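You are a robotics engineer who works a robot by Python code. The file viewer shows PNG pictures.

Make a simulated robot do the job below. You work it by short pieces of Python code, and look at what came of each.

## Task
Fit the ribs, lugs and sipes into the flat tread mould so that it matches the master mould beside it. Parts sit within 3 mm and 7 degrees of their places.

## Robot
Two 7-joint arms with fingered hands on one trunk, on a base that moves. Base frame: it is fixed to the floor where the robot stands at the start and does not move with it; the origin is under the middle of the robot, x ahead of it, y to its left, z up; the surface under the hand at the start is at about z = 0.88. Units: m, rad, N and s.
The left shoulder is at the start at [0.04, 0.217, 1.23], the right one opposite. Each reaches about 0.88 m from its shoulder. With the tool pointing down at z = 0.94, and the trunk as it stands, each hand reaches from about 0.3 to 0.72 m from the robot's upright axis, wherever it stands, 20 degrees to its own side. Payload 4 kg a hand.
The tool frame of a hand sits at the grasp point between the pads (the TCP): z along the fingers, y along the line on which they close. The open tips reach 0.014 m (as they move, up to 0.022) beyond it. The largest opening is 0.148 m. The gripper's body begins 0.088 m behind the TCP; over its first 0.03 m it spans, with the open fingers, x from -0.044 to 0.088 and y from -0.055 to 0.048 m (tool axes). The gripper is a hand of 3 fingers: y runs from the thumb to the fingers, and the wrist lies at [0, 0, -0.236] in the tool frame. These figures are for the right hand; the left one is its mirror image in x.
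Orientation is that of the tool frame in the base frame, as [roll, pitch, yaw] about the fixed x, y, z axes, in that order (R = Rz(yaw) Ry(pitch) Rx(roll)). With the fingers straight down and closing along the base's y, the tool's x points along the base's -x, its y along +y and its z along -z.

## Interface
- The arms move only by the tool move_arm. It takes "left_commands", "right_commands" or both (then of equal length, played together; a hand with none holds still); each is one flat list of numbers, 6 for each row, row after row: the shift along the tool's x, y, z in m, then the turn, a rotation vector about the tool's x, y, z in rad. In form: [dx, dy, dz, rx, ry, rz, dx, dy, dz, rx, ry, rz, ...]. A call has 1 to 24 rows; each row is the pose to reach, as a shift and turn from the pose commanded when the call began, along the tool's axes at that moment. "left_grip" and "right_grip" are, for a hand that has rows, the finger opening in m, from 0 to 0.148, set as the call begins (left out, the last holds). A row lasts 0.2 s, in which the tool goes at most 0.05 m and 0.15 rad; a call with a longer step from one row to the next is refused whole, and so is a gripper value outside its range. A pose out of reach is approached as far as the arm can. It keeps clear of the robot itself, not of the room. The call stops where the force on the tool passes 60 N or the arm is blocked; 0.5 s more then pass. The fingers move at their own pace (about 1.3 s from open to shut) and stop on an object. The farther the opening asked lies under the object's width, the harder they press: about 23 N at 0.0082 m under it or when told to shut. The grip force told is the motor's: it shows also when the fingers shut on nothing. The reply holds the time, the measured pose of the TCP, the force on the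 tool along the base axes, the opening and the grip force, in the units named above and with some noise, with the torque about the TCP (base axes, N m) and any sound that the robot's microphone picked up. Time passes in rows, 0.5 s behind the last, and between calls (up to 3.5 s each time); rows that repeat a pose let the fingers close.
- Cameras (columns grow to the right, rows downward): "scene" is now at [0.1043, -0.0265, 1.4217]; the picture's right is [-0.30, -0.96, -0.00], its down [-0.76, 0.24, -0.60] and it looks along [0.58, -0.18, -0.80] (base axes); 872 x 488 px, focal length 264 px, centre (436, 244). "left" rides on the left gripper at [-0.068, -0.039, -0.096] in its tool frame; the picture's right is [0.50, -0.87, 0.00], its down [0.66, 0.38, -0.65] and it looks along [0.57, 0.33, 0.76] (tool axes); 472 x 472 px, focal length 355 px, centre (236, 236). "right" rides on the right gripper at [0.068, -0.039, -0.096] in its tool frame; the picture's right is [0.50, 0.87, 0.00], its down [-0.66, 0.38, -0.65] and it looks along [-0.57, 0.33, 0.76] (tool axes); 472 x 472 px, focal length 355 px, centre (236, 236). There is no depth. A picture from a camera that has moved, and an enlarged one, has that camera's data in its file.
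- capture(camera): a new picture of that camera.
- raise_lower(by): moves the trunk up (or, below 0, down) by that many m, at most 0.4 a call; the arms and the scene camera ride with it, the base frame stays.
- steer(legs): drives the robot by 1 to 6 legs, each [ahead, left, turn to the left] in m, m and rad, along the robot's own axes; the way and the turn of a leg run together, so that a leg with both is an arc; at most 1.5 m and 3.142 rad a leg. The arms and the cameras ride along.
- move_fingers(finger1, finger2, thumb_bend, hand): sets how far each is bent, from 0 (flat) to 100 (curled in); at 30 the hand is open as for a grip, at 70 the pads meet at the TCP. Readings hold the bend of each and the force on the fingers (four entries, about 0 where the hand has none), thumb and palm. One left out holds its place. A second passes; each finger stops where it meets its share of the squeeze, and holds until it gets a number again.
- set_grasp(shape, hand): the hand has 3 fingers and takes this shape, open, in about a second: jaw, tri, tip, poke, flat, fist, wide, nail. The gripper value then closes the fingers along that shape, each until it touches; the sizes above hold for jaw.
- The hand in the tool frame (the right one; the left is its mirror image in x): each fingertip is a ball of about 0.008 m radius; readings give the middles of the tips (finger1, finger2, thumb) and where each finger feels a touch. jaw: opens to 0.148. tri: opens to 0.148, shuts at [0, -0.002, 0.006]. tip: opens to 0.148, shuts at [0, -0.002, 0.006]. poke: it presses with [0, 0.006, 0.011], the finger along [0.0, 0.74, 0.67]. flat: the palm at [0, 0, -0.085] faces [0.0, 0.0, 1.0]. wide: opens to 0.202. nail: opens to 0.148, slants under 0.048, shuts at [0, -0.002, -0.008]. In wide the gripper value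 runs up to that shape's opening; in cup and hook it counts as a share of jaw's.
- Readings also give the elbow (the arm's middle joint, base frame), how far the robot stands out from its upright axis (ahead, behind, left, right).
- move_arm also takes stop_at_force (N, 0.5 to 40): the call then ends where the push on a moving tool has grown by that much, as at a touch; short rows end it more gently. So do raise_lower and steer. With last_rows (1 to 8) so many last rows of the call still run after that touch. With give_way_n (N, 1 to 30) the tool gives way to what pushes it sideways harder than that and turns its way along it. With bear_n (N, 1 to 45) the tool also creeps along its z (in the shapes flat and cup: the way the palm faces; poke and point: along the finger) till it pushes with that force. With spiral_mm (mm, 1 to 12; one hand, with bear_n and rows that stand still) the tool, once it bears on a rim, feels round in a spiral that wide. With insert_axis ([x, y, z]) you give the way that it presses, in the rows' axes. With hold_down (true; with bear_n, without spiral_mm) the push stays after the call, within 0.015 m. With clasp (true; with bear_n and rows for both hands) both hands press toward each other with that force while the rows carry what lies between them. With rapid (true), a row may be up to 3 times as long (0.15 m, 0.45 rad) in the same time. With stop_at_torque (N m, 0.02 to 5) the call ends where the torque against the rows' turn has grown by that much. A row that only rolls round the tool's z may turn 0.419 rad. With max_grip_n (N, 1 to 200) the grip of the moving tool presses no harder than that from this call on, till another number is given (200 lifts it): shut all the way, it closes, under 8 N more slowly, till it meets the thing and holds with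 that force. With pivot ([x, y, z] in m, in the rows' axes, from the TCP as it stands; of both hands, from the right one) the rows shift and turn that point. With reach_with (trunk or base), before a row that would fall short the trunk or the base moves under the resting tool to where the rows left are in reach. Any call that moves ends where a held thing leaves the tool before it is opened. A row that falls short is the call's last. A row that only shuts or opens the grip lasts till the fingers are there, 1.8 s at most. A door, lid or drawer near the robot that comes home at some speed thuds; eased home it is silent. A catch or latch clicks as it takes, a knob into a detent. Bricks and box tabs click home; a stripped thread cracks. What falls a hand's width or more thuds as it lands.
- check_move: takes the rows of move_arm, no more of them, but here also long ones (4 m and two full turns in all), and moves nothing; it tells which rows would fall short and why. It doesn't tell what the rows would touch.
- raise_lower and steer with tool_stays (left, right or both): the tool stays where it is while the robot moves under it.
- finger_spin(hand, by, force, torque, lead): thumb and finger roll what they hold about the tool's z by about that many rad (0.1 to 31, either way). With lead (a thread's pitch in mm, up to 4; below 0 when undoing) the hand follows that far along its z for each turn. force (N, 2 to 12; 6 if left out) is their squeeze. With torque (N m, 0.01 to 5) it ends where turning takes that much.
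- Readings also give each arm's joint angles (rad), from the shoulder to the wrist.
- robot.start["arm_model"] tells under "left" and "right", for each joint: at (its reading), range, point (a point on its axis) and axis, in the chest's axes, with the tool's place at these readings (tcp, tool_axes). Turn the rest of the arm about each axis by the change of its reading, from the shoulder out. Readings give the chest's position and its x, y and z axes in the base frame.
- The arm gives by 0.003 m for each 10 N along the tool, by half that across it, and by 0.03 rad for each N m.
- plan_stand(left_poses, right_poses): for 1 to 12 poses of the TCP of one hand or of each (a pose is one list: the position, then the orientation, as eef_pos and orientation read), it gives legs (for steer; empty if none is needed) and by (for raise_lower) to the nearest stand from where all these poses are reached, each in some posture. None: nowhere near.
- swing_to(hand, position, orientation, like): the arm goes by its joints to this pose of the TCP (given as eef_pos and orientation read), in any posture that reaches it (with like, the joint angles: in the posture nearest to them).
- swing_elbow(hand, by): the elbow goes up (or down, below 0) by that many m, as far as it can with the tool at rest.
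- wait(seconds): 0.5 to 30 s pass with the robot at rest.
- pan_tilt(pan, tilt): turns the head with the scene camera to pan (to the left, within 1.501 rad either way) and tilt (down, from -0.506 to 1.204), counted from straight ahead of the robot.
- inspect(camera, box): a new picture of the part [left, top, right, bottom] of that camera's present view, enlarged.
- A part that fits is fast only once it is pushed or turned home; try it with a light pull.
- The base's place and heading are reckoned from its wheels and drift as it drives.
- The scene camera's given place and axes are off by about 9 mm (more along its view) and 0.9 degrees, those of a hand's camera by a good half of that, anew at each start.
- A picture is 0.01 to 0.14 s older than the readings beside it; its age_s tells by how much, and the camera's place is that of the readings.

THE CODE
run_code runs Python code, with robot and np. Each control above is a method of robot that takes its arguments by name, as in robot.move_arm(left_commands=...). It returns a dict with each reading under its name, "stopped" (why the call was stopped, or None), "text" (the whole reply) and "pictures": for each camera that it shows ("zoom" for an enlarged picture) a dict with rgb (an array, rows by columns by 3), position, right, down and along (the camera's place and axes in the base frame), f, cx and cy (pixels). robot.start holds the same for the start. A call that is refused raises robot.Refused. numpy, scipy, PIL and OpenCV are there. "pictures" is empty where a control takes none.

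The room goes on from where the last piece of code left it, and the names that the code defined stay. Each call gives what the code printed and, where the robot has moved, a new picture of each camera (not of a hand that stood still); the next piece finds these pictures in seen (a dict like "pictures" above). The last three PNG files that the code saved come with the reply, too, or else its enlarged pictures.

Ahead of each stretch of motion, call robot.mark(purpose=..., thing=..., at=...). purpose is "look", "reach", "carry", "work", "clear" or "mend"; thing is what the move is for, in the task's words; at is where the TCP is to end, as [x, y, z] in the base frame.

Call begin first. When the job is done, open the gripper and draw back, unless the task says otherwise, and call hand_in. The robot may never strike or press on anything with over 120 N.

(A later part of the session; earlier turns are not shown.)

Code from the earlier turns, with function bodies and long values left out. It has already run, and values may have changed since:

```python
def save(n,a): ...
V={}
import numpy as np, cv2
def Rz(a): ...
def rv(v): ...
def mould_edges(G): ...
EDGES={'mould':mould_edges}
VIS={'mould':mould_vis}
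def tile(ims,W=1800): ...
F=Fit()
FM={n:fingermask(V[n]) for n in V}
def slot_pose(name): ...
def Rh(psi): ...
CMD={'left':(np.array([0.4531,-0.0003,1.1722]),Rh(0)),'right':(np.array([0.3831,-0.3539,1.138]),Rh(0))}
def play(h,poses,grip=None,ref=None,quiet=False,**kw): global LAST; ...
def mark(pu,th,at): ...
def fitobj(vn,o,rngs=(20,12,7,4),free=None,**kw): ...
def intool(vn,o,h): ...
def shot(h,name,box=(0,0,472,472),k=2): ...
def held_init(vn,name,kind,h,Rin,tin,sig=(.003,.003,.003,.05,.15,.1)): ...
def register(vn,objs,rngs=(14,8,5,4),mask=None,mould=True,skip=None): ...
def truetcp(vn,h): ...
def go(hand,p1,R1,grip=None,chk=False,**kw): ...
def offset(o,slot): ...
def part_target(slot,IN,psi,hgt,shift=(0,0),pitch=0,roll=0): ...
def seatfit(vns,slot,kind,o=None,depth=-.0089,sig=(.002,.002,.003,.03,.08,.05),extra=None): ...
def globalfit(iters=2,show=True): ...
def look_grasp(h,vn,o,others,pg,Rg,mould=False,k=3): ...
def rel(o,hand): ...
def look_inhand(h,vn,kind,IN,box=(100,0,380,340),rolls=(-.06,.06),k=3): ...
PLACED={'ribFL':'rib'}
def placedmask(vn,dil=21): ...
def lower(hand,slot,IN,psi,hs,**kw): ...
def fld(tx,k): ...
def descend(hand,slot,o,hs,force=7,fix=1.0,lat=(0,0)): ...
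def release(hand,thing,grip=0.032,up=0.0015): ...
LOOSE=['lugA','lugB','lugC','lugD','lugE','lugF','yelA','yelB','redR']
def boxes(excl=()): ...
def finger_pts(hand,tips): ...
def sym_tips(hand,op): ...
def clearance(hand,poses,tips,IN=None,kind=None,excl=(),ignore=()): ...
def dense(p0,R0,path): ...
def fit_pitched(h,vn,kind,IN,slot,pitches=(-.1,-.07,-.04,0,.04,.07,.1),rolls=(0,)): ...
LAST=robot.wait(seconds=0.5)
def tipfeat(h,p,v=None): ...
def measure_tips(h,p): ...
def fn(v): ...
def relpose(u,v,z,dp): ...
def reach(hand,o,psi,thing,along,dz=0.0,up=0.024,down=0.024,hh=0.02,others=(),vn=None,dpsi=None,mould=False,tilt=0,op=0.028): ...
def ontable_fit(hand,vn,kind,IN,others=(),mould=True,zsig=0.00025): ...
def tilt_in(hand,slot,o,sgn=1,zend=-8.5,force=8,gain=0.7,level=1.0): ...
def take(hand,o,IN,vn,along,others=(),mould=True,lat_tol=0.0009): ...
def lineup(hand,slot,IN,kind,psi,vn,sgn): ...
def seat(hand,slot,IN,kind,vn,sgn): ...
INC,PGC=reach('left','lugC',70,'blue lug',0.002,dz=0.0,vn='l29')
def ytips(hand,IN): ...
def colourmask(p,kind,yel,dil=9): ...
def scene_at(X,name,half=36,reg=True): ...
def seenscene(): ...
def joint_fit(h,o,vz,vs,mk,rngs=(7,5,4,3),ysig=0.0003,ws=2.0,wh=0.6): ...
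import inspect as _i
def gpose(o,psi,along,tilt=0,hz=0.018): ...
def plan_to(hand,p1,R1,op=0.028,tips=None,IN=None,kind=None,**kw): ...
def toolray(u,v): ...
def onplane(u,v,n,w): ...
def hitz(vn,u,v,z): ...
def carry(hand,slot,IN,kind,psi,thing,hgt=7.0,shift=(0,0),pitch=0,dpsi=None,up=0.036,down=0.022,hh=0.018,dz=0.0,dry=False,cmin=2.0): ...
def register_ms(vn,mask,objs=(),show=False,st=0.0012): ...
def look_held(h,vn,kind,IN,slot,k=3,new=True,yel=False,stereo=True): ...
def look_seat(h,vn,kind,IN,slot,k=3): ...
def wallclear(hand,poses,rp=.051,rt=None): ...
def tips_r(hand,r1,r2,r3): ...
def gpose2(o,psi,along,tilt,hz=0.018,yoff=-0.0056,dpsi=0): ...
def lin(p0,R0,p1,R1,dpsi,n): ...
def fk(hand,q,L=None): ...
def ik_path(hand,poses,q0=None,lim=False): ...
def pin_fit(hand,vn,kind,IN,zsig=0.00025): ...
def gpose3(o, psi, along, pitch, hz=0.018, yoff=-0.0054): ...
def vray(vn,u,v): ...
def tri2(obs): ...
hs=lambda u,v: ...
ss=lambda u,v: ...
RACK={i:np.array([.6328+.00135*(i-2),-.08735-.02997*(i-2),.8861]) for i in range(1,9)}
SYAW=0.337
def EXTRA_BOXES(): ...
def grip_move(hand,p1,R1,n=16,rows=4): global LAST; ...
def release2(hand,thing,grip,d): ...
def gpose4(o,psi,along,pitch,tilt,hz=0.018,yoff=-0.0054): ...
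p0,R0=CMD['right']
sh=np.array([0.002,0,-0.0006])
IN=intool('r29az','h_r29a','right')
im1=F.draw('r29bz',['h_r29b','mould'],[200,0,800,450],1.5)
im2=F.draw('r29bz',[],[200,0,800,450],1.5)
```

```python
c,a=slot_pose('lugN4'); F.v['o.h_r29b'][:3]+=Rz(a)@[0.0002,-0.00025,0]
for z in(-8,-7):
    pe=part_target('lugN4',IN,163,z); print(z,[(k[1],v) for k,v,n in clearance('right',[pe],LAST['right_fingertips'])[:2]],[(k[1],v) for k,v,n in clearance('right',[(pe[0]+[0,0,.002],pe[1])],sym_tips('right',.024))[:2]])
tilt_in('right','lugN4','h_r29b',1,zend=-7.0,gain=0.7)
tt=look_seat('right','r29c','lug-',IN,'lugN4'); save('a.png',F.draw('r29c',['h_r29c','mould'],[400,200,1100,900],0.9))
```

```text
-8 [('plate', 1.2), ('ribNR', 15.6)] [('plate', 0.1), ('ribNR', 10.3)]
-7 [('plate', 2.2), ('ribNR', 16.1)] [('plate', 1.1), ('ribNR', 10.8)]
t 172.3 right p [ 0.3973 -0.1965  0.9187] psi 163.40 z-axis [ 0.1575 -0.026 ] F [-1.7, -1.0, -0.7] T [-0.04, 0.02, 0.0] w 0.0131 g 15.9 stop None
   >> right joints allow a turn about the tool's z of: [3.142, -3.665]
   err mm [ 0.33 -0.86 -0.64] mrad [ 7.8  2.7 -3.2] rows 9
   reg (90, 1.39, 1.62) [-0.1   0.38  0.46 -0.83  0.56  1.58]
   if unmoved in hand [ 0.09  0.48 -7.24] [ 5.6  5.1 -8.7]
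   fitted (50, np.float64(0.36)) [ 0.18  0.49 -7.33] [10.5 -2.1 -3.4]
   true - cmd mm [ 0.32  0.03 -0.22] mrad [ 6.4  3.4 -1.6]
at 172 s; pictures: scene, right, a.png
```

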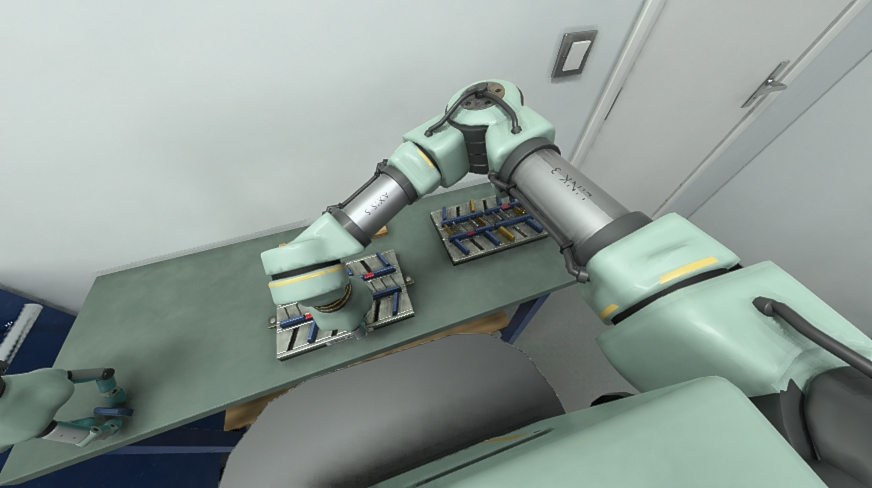

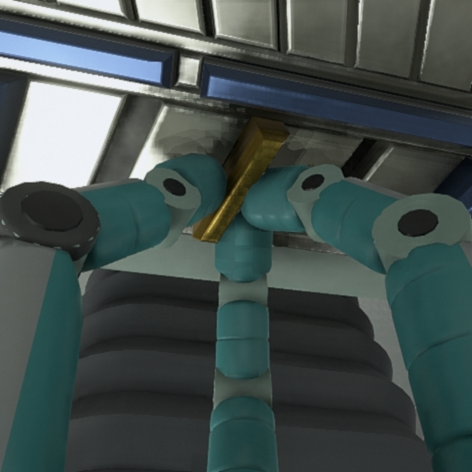

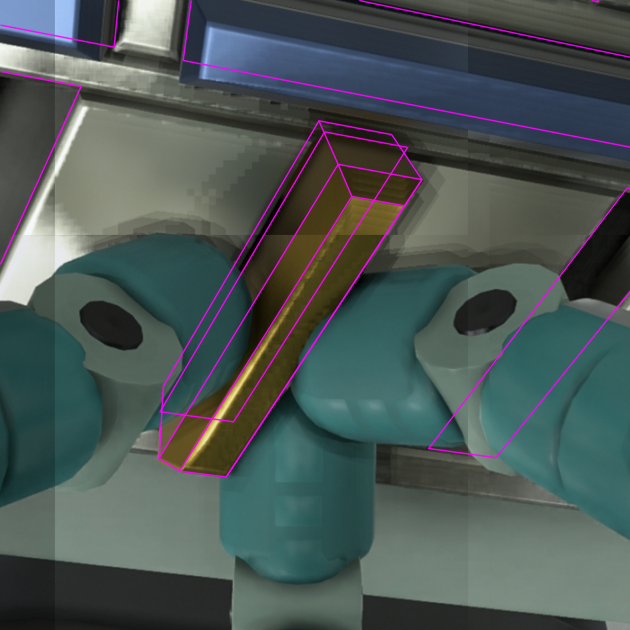

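```python
CMD['right']=tt
release2('right','yellow lug',0.024,[0,0,0.003])
PLACED['lugN4']='lug-'
shot('right','r29d',k=3); register('r29d',[],rngs=(12,8),mask=FM['r29d']|placedmask('r29d')); print(register_ms('r29d',FM['r29d']|placedmask('r29d')))
print(seatfit(['r29d'],'lugN4','lug-')); CMD['right']=truetcp('r29d','right')
SP=dict(L=.0328,w=.0022,hf=.011,H=.025,t=.0012,A=.0005,n=3,ph=0.0,k=0.304)
def sipe_geo():
    L,w,hf,H,t,A,n,ph,k=[SP[x] for x in('L','w','hf','H','t','A','n','ph','k')]; E=[];N=[]
    P=lambda sx,y,z:[sx*L/2+k*y,y,z]
    ex=np.array([1,-k,0])/np.hypot(1,k); ey=np.array([0,1.,0]); ez=np.array([0,0,1.])
    for sy in(-1,1):
        E.append([P(-1,sy*w/2,0),P(1,sy*w/2,0)]); N.append((sy*ey,-ez))
        E.append([P(-1,sy*w/2,hf),P(1,sy*w/2,hf)]); N.append((sy*ey,sy*ey))
    for sx in(-1,1):
        E.append([P(sx,-w/2,0),P(sx,w/2,0)]); N.append((sx*ex,-ez))
        for sy in(-1,1):
            E.append([P(sx,sy*w/2,0),P(sx,sy*w/2,hf)]); N.append((sx*ex,sy*ey))
            y0=A*np.sin(ph+sx*np.pi*n); E.append([P(sx,y0+sy*t/2,hf),P(sx,y0+sy*t/2,H)]); N.append((sx*ex,sy*ey))
    xs=np.linspace(-1,1,19); ys=A*np.sin(ph+xs*np.pi*n)
    for sy in(-1,1):
        for i in range(18): E.append([P(xs[i],ys[i]+sy*t/2,H),P(xs[i+1],ys[i+1]+sy*t/2,H)]); N.append((ez,sy*ey))
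    return np.array(E),np.array(N)
SG=list(sipe_geo())
EDGES['sipe']=lambda G:SG[0]
def sipe_vis(G,c):
    E,N=SG; d_=c-E.mean(1); a=(N[:,0]*d_).sum(1)>0; b=(N[:,1]*d_).sum(1)>0; return np.where(a&b,2,np.where(a|b,1,0))
VIS['sipe']=sipe_vis
for i in RACK: F.kind['rs%d'%i]='sipe'; F.add('o.rs%d'%i,[*RACK[i],SYAW,0,0],[.002,.002,.0005,.03,.06,.01])
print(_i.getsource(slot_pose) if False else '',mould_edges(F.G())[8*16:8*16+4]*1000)
save('a.png',tile([F.draw('r22s',['rs8'],[100,50,420,650],1.6),F.draw('r22s',[],[100,50,420,650],1.6),F.draw('r29d',['in_lugN4','mould'],[400,200,1100,900],0.9)]))
save('b.png',F.draw('r21s',['rs2','rs3','rs4','rs5'],sc=2))
```

```text
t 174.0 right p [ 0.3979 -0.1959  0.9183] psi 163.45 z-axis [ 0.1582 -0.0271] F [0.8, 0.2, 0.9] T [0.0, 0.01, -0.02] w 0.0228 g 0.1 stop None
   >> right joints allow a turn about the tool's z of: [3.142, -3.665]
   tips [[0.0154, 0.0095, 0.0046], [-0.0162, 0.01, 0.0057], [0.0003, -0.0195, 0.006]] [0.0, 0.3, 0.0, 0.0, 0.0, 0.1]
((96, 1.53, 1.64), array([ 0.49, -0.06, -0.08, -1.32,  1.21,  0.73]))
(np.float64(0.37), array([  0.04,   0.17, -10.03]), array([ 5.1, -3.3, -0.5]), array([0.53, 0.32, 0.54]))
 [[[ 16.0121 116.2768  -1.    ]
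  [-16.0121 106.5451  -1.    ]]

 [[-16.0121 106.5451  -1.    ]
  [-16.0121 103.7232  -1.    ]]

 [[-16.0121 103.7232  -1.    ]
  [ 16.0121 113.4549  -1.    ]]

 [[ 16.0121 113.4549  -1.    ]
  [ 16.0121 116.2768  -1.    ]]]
at 174 s; pictures: scene, right, a.png, b.png
```

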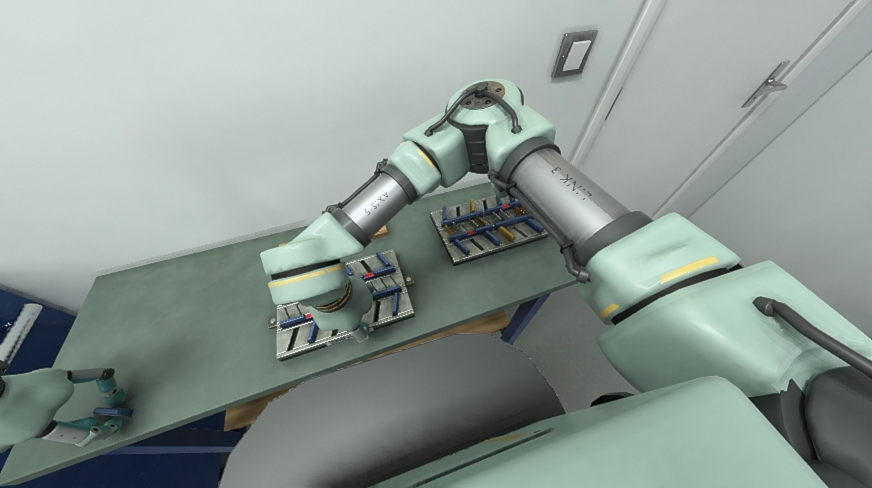

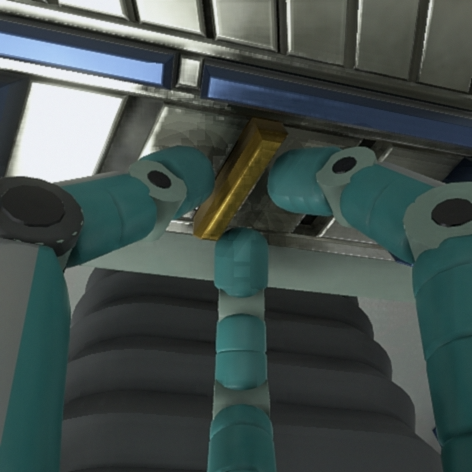

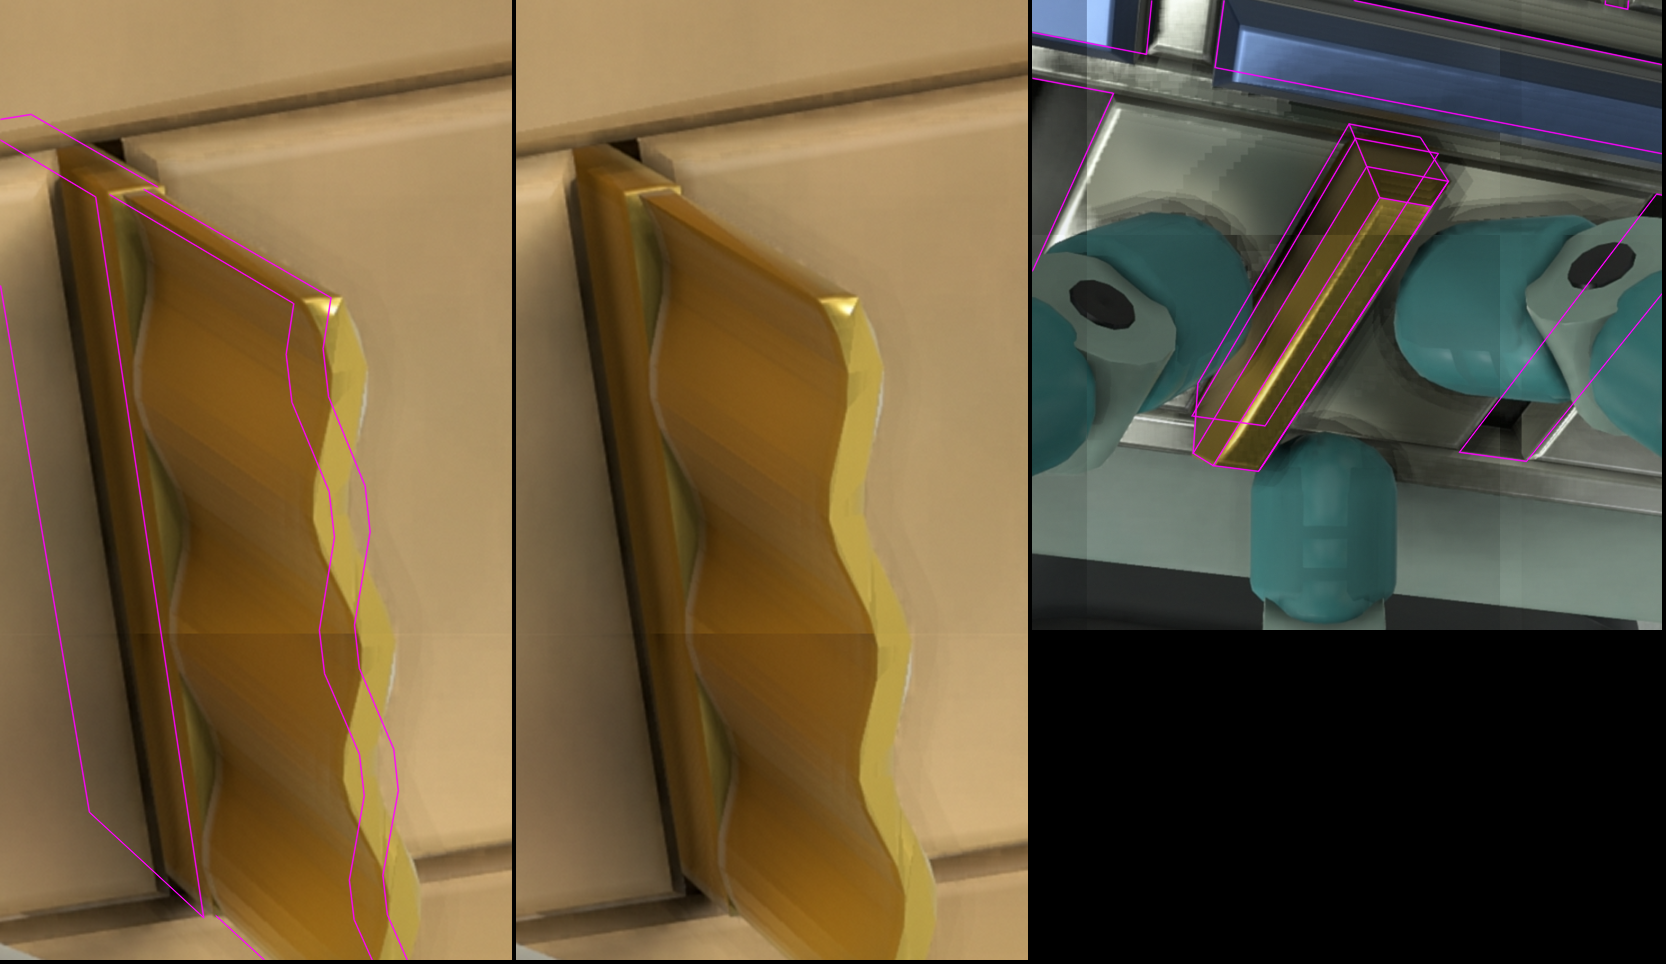

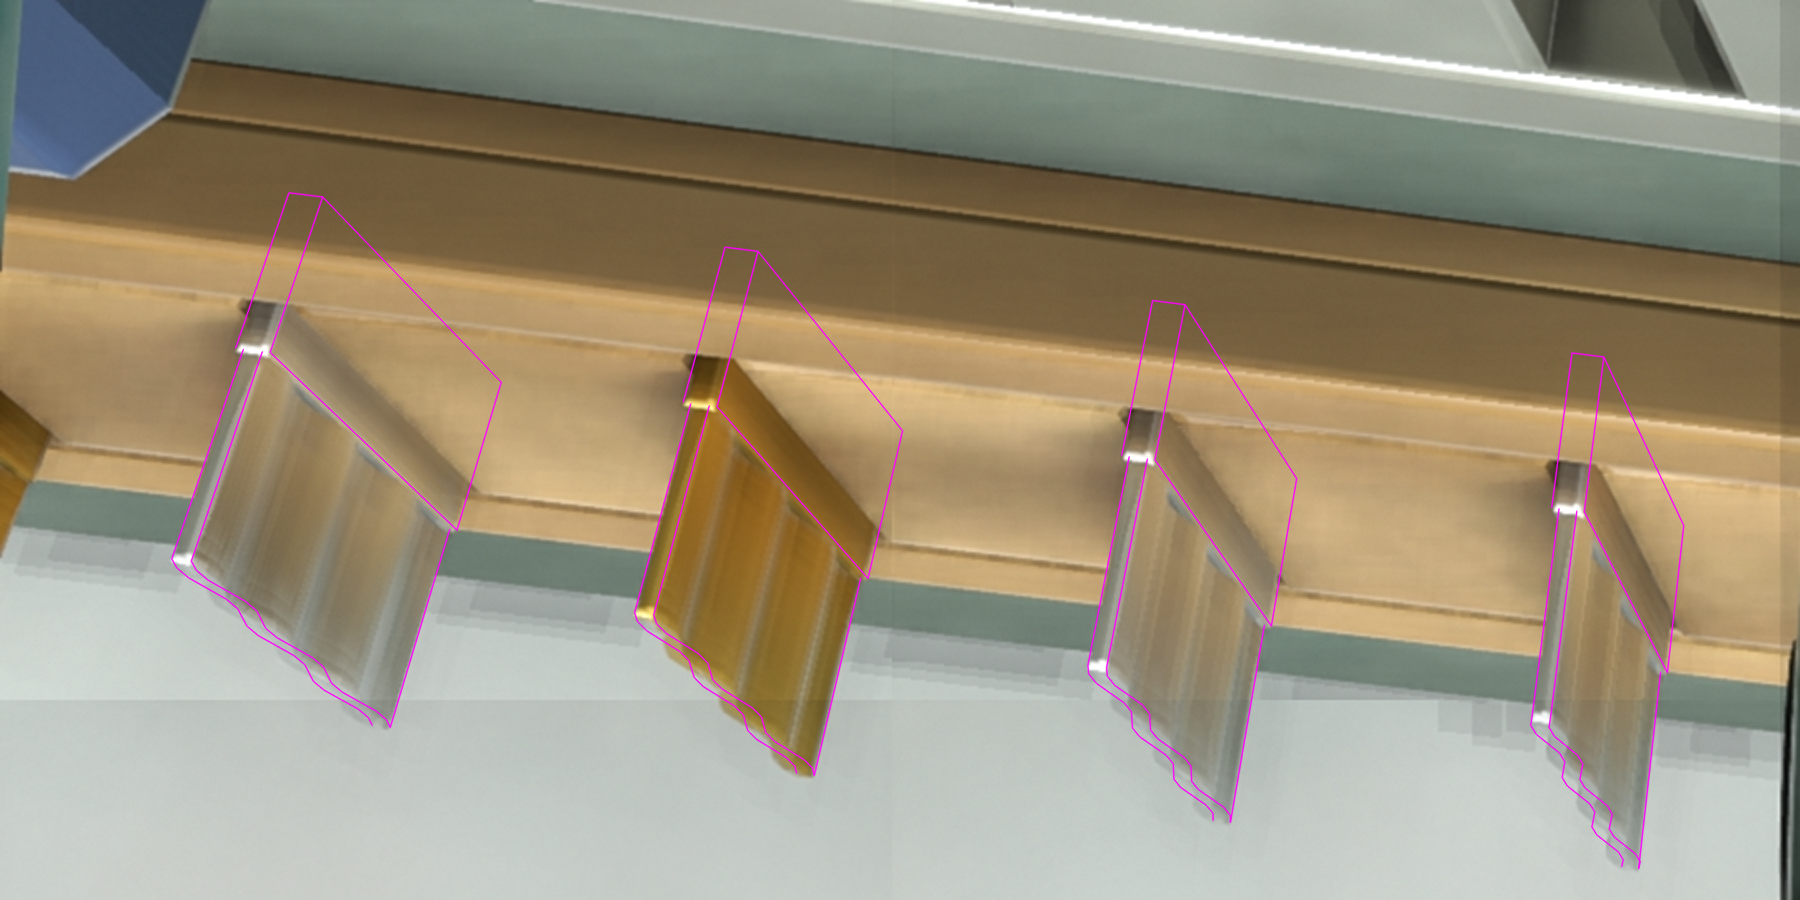

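```python
SP.update(ph=np.pi,w=.0020,t=.0012,A=.00048); SG[:]=list(sipe_geo())
FM['r22s']=np.zeros(V['r22s']['rgb'].shape[:2],bool)
F.add('o.rs8',[*RACK[8],SYAW,0,0],[.002,.002,.0002,.03,.06,.01])
print(fitobj('r22s','rs8',(12,8,5,4),zmin=.8955),F.v['o.rs8'])
save('a.png',tile([F.draw('r22s',['rs8'],[100,50,420,720],1.4)]))
scl=[[.0065,.0045,.0035],[-.0065,.0045,.0035],[0,-.009,.0055]]
def sipe_IN(along,pitch,gd,yo=-.0023):
    # in-tool pose of a sipe gripped gd under its top at the finger tips' height, shifted along tool x
    Rin=rv([0,-np.radians(pitch),0])@np.diag([-1,1,-1.]); return Rin,np.array([along,yo,.0042])-Rin@[0,0,SP['H']-gd]
for al in(.002,.004,.006):
  for pt in(0,4,8):
    INp=sipe_IN(al,pt,.004); out=[]
    for z in(-9,-7,-5):
        pe=part_target('sipe8',INp,19,z); out.append([(k[1],v) for k,v,n in clearance('right',[pe],scl)[:2]])
    print(al,pt,out)
```

```text
(120, np.float64(0.94)) [ 0.6409 -0.2668  0.8861  0.3365 -0.0001  0.0004]
0.002 0 [[('ribNR', -0.8), ('ribFR', 1.6)], [('ribNR', 0.7), ('ribFR', 3.0)], [('ribNR', 2.4), ('ribFR', 4.4)]]
0.002 4 [[('ribFR', 0.1), ('ribNR', 0.3)], [('ribFR', 1.5), ('ribNR', 1.9)], [('ribFR', 3.1), ('ribNR', 3.4)]]
0.002 8 [[('ribFR', -1.7), ('ribNR', 1.5)], [('ribFR', -0.0), ('ribNR', 3.1)], [('ribFR', 1.6), ('ribNR', 4.5)]]
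0.004 0 [[('ribNR', 0.2), ('ribFR', 0.3)], [('ribFR', 1.7), ('ribNR', 1.9)], [('ribFR', 3.1), ('ribNR', 3.5)]]
0.004 4 [[('ribFR', -1.3), ('ribNR', 1.5)], [('ribFR', 0.2), ('ribNR', 3.0)], [('ribFR', 1.7), ('ribNR', 4.5)]]
0.004 8 [[('ribFR', -3.0), ('plate', 2.2)], [('ribFR', -1.4), ('ribNR', 4.1)], [('ribFR', 0.2), ('ribNR', 5.6)]]
0.006 0 [[('ribFR', -1.1), ('ribNR', 1.4)], [('ribFR', 0.3), ('ribNR', 3.0)], [('ribFR', 1.7), ('ribNR', 4.6)]]
0.006 4 [[('ribFR', -2.7), ('plate', 2.3)], [('ribFR', -1.1), ('ribNR', 4.1)], [('ribFR', 0.3), ('ribNR', 5.7)]]
0.006 8 [[('ribFR', -4.3), ('plate', 1.9)], [('ribFR', -2.7), ('plate', 3.9)], [('ribFR', -1.1), ('plate', 5.9)]]
at 174 s; pictures: a.png
```

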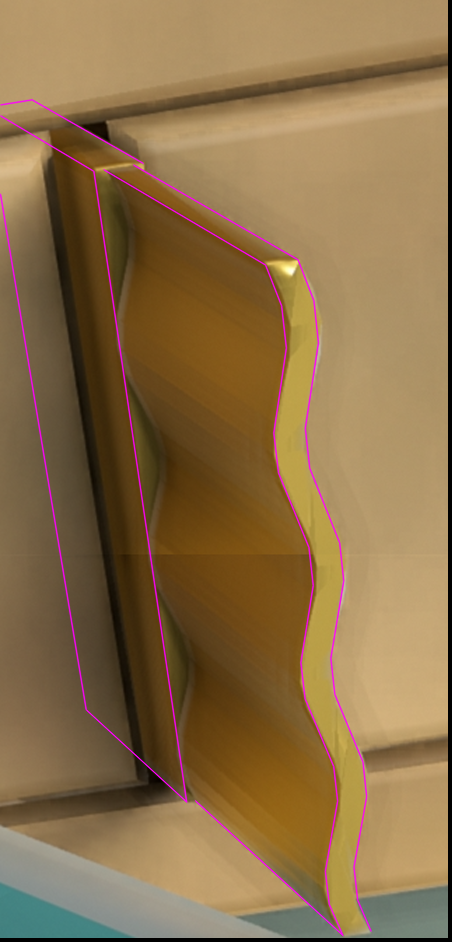

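```python
def sipe_grasp(hand,i,along=0.004,gd=0.004,yo=-0.0027):
    Ro,to=F.pose('rs%d'%i); psi=SYAW+(0 if hand=='right' else np.pi); R=Rh(psi); sx=1 if hand=='right' else -1
    top=to+Ro@[0,0,SP['H']-gd]; return top-R@[along*sx,yo,.0042],R
pg,Rg=sipe_grasp('right',8); ph=pg+[0,0,.017]
kw=dict(up=0.024,down=0.010,h=0.018,dpsi=np.radians(-144))
path=plan_to('right',ph,Rg,op=0.024,**kw); print(clearance('right',[(pg,Rg)],sym_tips('right',.024)))
D=dense(*CMD['right'],path); cl_=clearance('right',D[1:],sym_tips('right',.024),ignore=('plate',))
assert min(c[1] for c in cl_)>1 and wallclear('right',D,rp=.05)[0]>5
mark('reach','gold sipe',pg); go('right',ph,Rg,**kw); PG8=(pg,Rg)
shot('right','r30',k=3)
save('a.png',F.draw('r30',['rs8','rs7','rs6','mould'],sc=0.9))
```

```text
rows 23 clear [(('fingers', 'lugN4'), 2.2, 0), (('fingers', 'rs8'), 8.5, 91), (('fingers', 'rs7'), 10.6, 91), (('fingers', 'ribNR'), 10.9, 0)] wall (26.7, 'wrist', 91, 92)
   z [np.float64(0.935), np.float64(0.946), np.float64(0.948), np.float64(0.95), np.float64(0.952), np.float64(0.953), np.float64(0.954), np.float64(0.955), np.float64(0.955), np.float64(0.955), np.float64(0.955), np.float64(0.955), np.float64(0.955), np.float64(0.954), np.float64(0.953), np.float64(0.952), np.float64(0.951), np.float64(0.949), np.float64(0.948), np.float64(0.945), np.float64(0.942), np.float64(0.938), np.float64(0.928)]
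   every row is in reach
[(('fingers', 'rs7'), 2.6, 0), (('fingers', 'rack'), 2.9, 0), (('fingers', 'rs8'), 3.9, 0), (('fingers', 'rs6'), 27.1, 0)]
t 179.1 right p [ 0.6446 -0.262   0.9307] psi 19.46 z-axis [ 0.0025 -0.004 ] F [0.2, -0.7, -0.3] T [-0.03, -0.02, -0.01] w 0.0227 g 0.1 stop None
   >> right joints allow a turn about the tool's z of: [1.571, -4.712]
   err mm [0.79 0.96 2.43] mrad [-4.  -2.5  2.6] rows 23
at 179 s; pictures: scene, right, a.png
```

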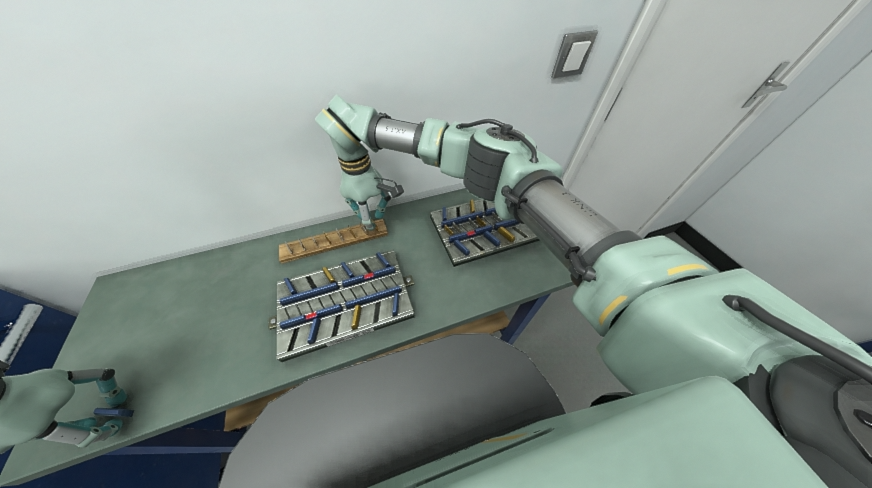

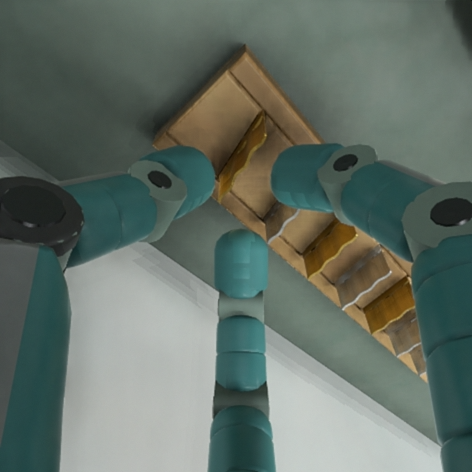

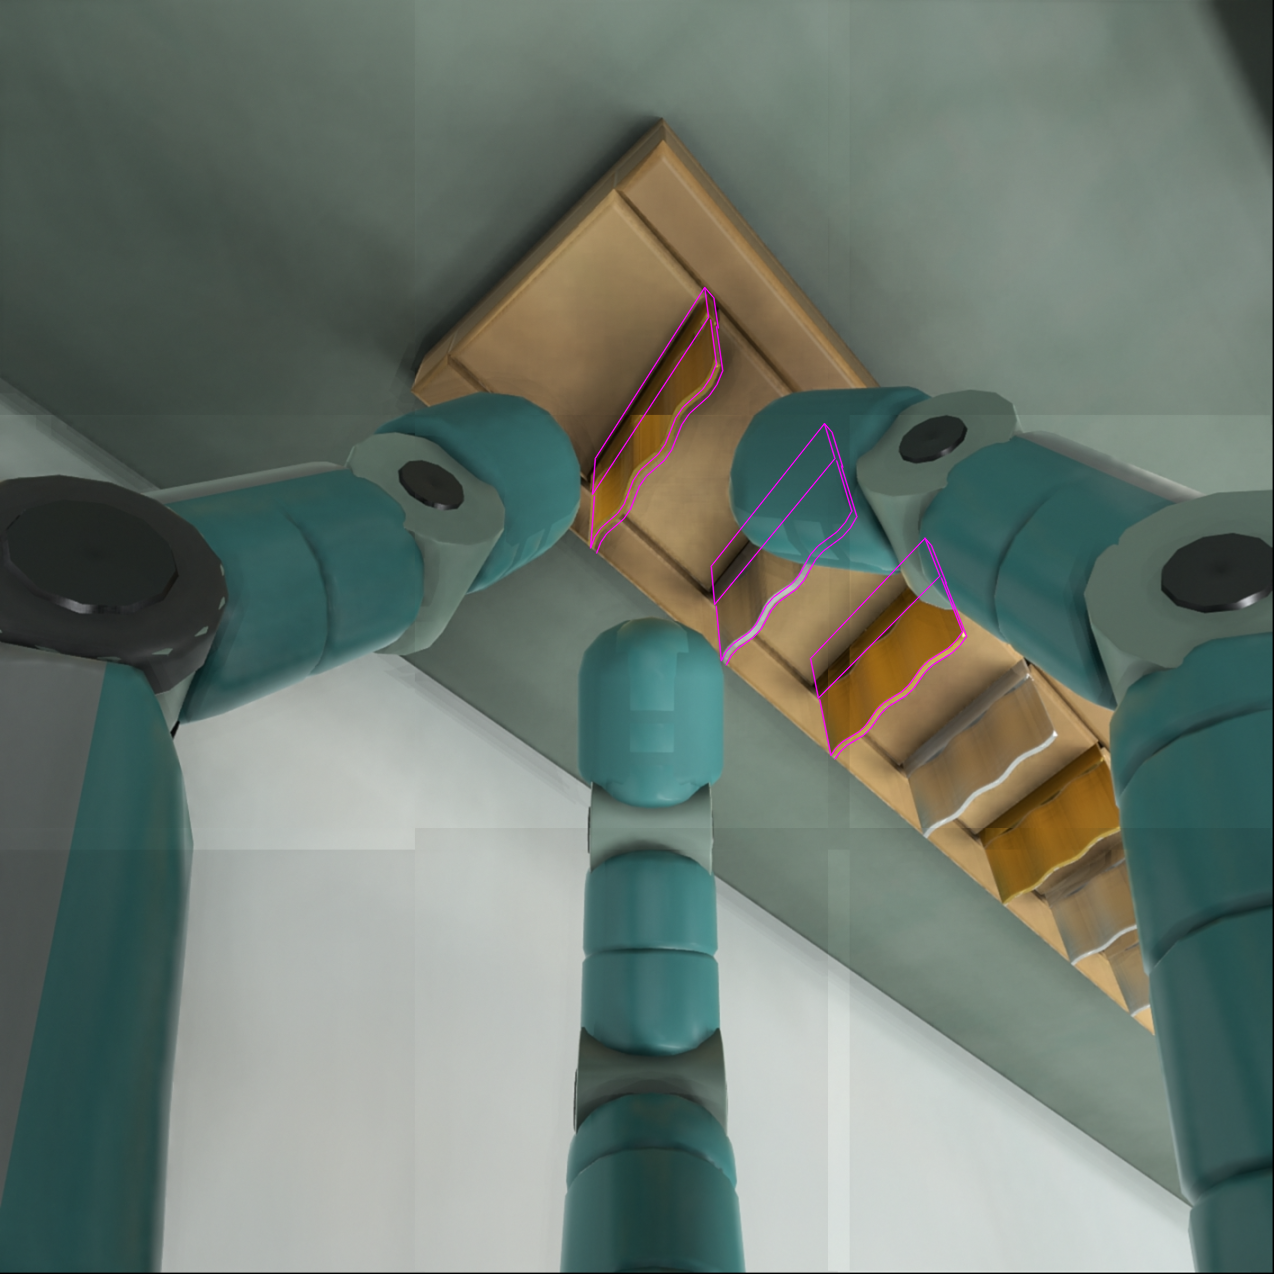

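```python
pgc,Rgc=PGC
IN=look_grasp('left','l30','lugC',[],pgc,Rgc)
save('b.png',F.draw('l30',['lugC'],[300,150,1100,950],0.9))
e=IN[1]-np.array([0.002,-0.0052,0.0235]); print(e)
assert np.abs(e).max()<0.005
p0,R0=CMD['left']; sh=np.array([e[0] if abs(e[0])>.002 else 0,e[1],e[2]])
mark('reach','blue lug',p0+R0@sh)
if np.linalg.norm(sh)>0.001: play('left',[(p0+R0@sh,R0)],ref=CMD['left']); CMD['left']=(p0+R0@sh,R0)
else: sh*=0
grip_move('left',*CMD['left'],rows=3); LOOSE.remove('lugC')
shot('left','l31',k=3); F.v['n.'+V['l31']['pid']][:]=F.v['n.'+V['l30']['pid']]
IN=pin_fit('left','l31','lug-',(IN[0],IN[1]-sh),zsig=0.0006)
```

```text
reg (np.float64(0.62), array([-0.23, -0.38, -0.3 ,  0.26,  1.01,  0.11])) score 0.82
   in tool: bottom centre mm [ 2.22 -6.97 21.16] turn mrad (x,y,z) [-2.3 -4.5 -0.8]
   off target mm [-0.32  1.41  2.57]
[ 0.0002 -0.0018 -0.0023]
t 180.2 left p [0.361  0.2143 0.907 ] psi 70.22 z-axis [ 0.0024 -0.004 ] F [0.2, -0.1, 0.3] T [-0.02, -0.02, -0.01] w 0.0285 g 0.0 stop None
   >> left joints allow a turn about the tool's z of: [2.618, -3.142]
   err mm [-0.23 -0.56  1.07] mrad [ 0.9 -1.8  1.1] rows 1
t 181.8 left p [0.362  0.2135 0.9066] psi 70.05 z-axis [ 0.0032 -0.0075] F [0.8, -0.7, -0.7] T [-0.01, 0.01, -0.02] w 0.012 g 15.8 stop None
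   tips [[-0.0056, 0.0065, 0.0031], [0.0064, 0.0059, 0.0033], [-0.0005, -0.0145, 0.0047]] [13.6, 13.6, 0.1, 0.0, 15.2, 0.0] [[-0.0028, 0.0031, 0.0041], [0.0032, 0.0031, 0.0052], [-0.0008, -0.0097, 0.0049]]
part (58, np.float64(0.3)) score 0.76 centre plane picture, tips (np.float64(-4.63), np.float64(-4.15))
   in tool: bottom centre mm [ 0.99 -3.65 23.33] turn mrad (x,y,z) [-50.3 -10.6   5.9]
at 182 s; pictures: scene, left, b.png, a.png
```

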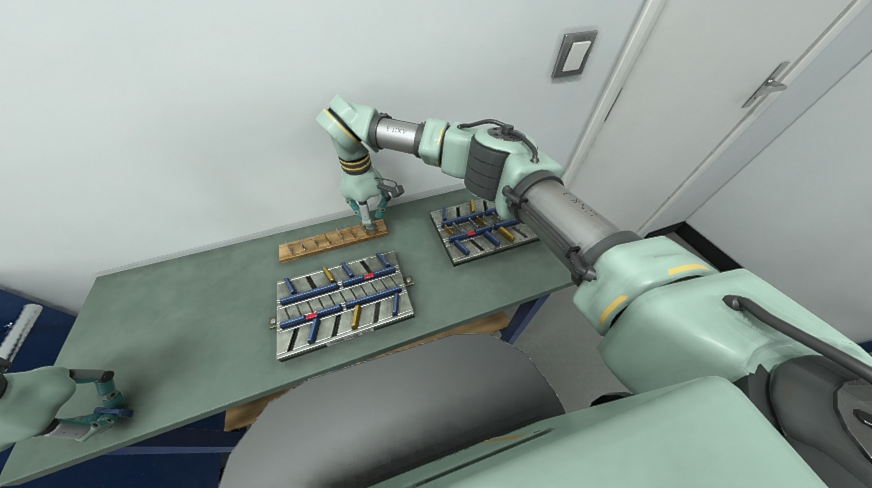

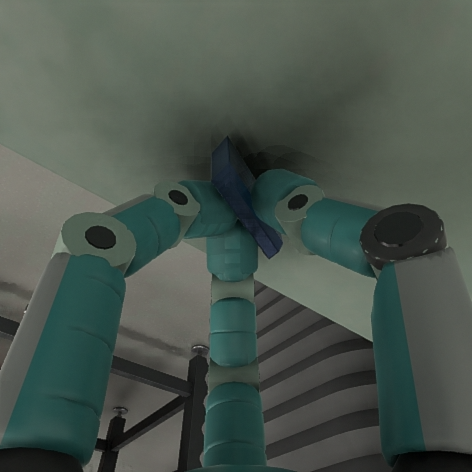

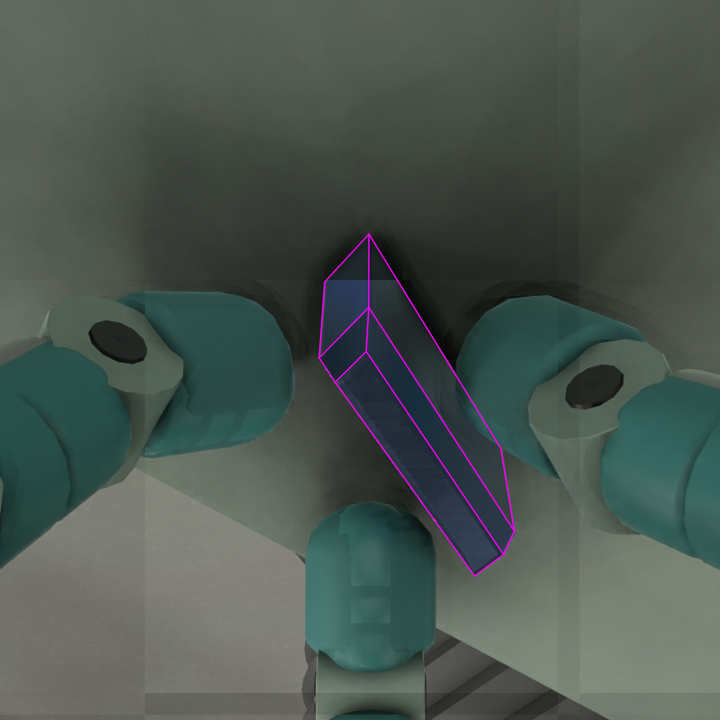

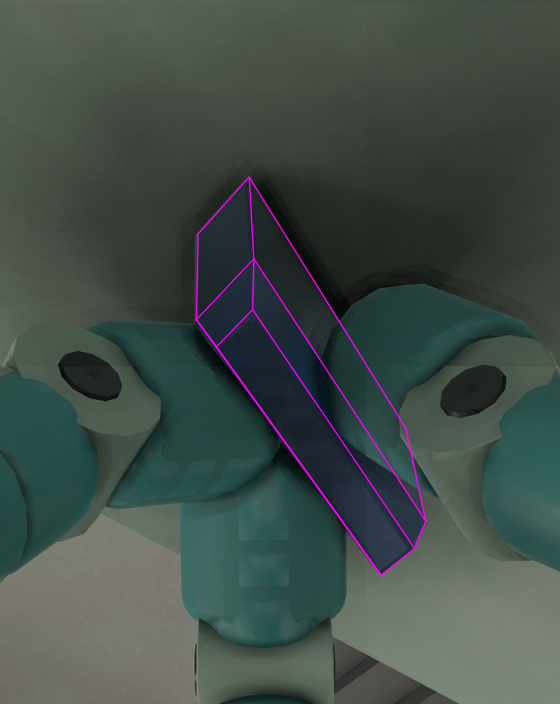

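```python
carry('left','lugN1',IN,'lug-',163,'blue lug',hgt=7.5,shift=(-1.5,0),pitch=-0.06,up=0.03,down=0.016,hh=0.014)
print(LAST['left_joint angles'],LAST['left_elbow'],LAST['left_fingertips'])
IN=look_held('left','l32a','lug-',IN,'lugN1')
```

```text
16 [(('part', 'ribNL'), 4.4, 61), (('part', 'plate'), 6.1, 61), (('fingers', 'lugN2'), 17.6, 61), (('fingers', 'plate'), 18.5, 61)] wall (253.5, 'cam', 0, 64)
t 185.5 left p [ 0.3953 -0.0754  0.9334] psi 164.11 z-axis [0.0807 0.0314] F [0.6, 0.2, -0.7] T [-0.01, 0.01, 0.01] w 0.0114 g 16.0 stop None
   >> left joints allow a turn about the tool's z of: [5.934, -1.047]
   err mm [ 1.01  0.68 -0.73] mrad [3.  1.  5.3] rows 16
[1.295, 0.771, -1.473, 2.435, -2.569, 2.094, 2.218] [0.3647, 0.1952, 1.1533] [[-0.0056, 0.0065, 0.0031], [0.0051, 0.0061, 0.0018], [-0.0005, -0.0145, 0.0047]]
   as before in hand [0.31 1.89 7.01] [  1.5 -58.5   6.8]
   hand only [-0.51  2.36  7.68] [ 14.5 -31.3  13.4]
   scene pts None scene reg (26, 0.25, 0.74)
reg (74, 0.15, 0.18) [ 0.87  0.16 -0.55 -1.03  0.46  0.18] part 0.62 (0.754, (99, np.float64(0.47))) y (np.float64(-4.71), np.float64(-4.1))
   in tool: bottom centre mm [ 0.63 -3.77 23.11] turn mrad (x,y,z) [-46.9 -32.4  -2.5]
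   part in slot frame mm, mrad [-0.07  2.    7.22] [  4.5 -36.9  15.9]
   true - cmd mm [ 2.33  1.22 -0.49] mrad [1.7 1.1 6.9]
at 185 s; pictures: scene, left, a.png
```

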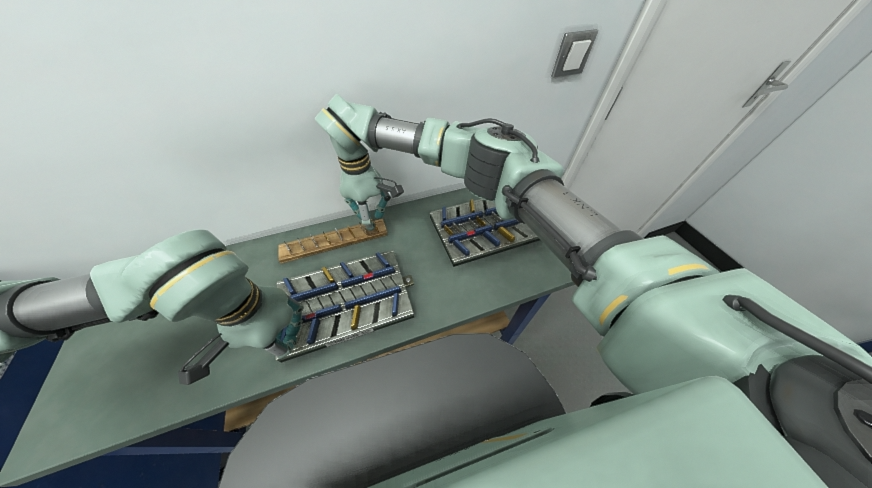

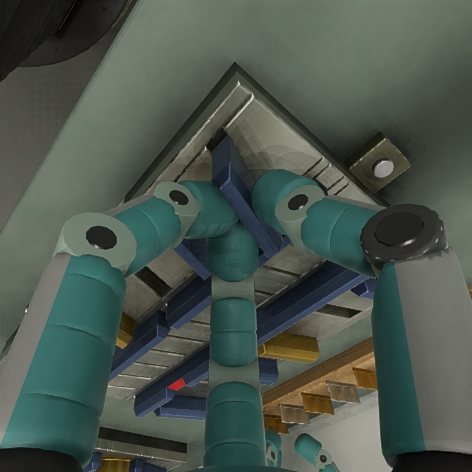

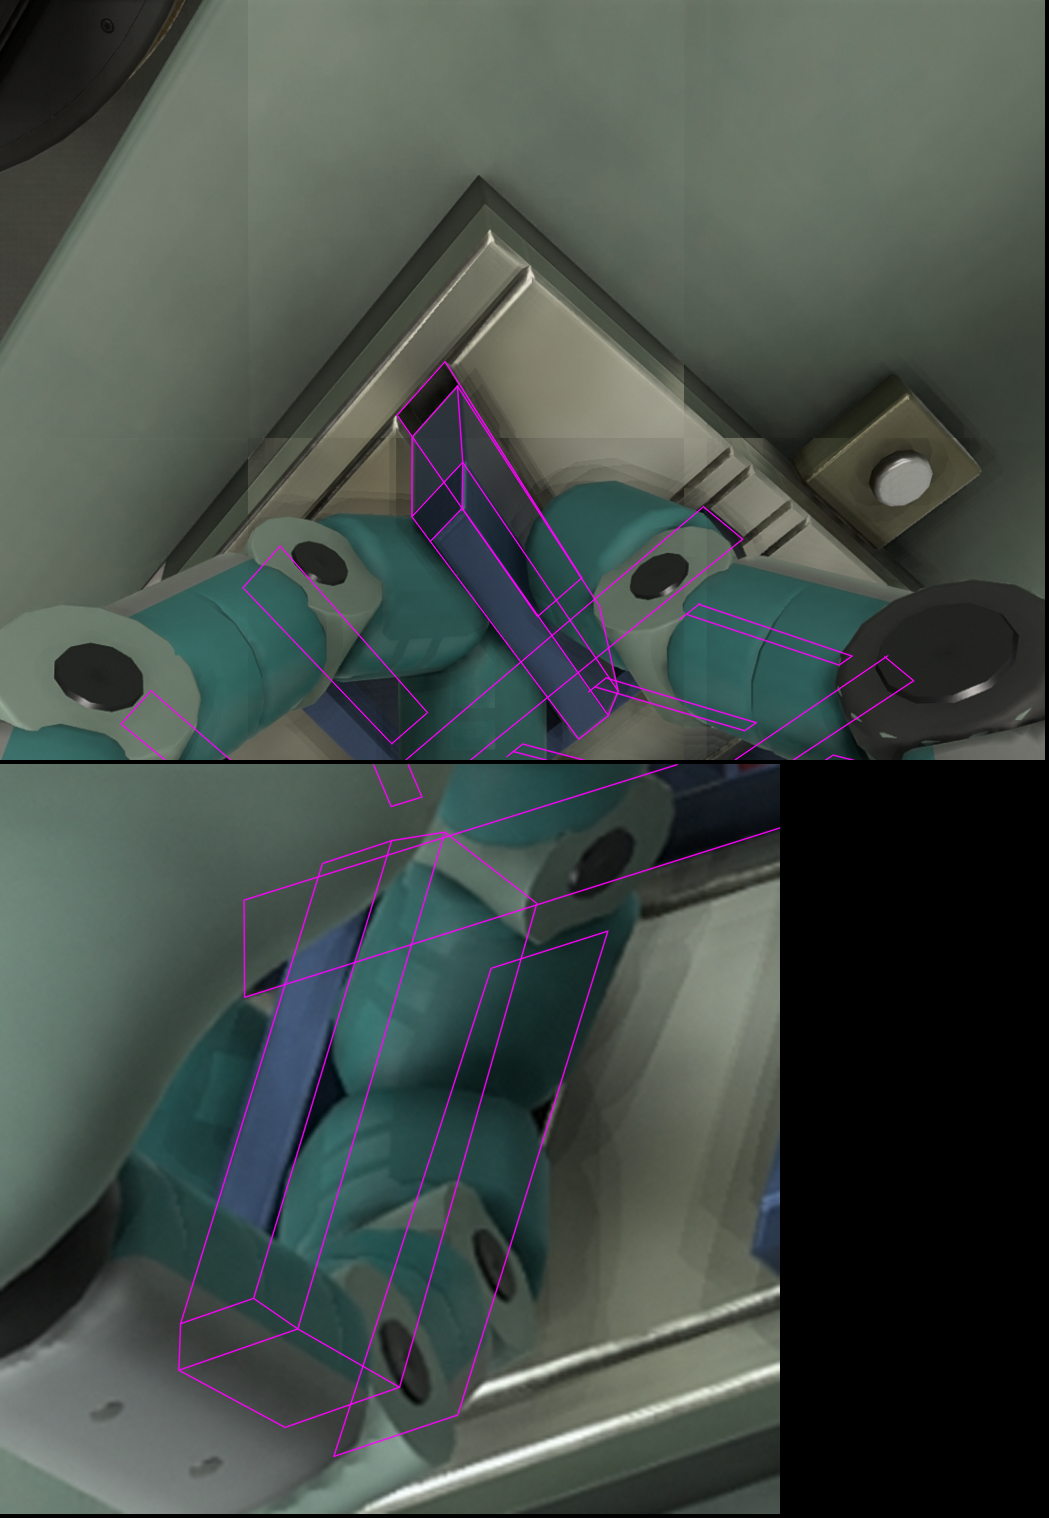

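```python
INa=IN
lower('left','lugN1',IN,163,[(5.2,(0.5,0),-0.055),(3.0,(0.9,0),-0.055)])
IN=look_held('left','l32b','lug-',IN,'lugN1')
save('b.png',tile([F.draw('l32bz',['h_l32b','mould'],[100,0,600,400],1.8),F.draw('l32bz',[],[100,0,600,400],1.8)],W=1900))
```

```text
t 186.3 left p [ 0.3966 -0.0773  0.9296] psi 163.12 z-axis [0.0975 0.0218] F [0.2, -0.1, -0.5] T [0.02, -0.01, 0.0] w 0.0114 g 16.2 stop None
   >> left joints allow a turn about the tool's z of: [5.934, -1.047]
   err mm [ 0.07 -0.52  0.2 ] mrad [ 2.4 -0.4 -3.7] rows 2
   as before in hand [ 1.14 -0.3   2.51] [  1.8 -53.3  -2.7]
   hand only [0.68 0.1  2.89] [ 13.7 -44.9  -6.3]
   scene pts None scene reg (25, 0.27, 0.69)
reg (69, 0.18, 0.21) [ 0.32 -0.25 -0.42 -0.55  0.23  0.28] part 0.74 (0.792, (93, np.float64(0.25))) y (np.float64(-4.76), np.float64(-4.1))
   in tool: bottom centre mm [ 0.36 -4.11 22.96] turn mrad (x,y,z) [-32.7 -40.4  -1.4]
   part in slot frame mm, mrad [0.86 0.04 2.65] [ 16.1 -45.3  -3. ]
   true - cmd mm [ 0.16 -0.4  -0.49] mrad [ 2.3  1.1 -2.7]
at 186 s; pictures: scene, left, a.png, b.png
```

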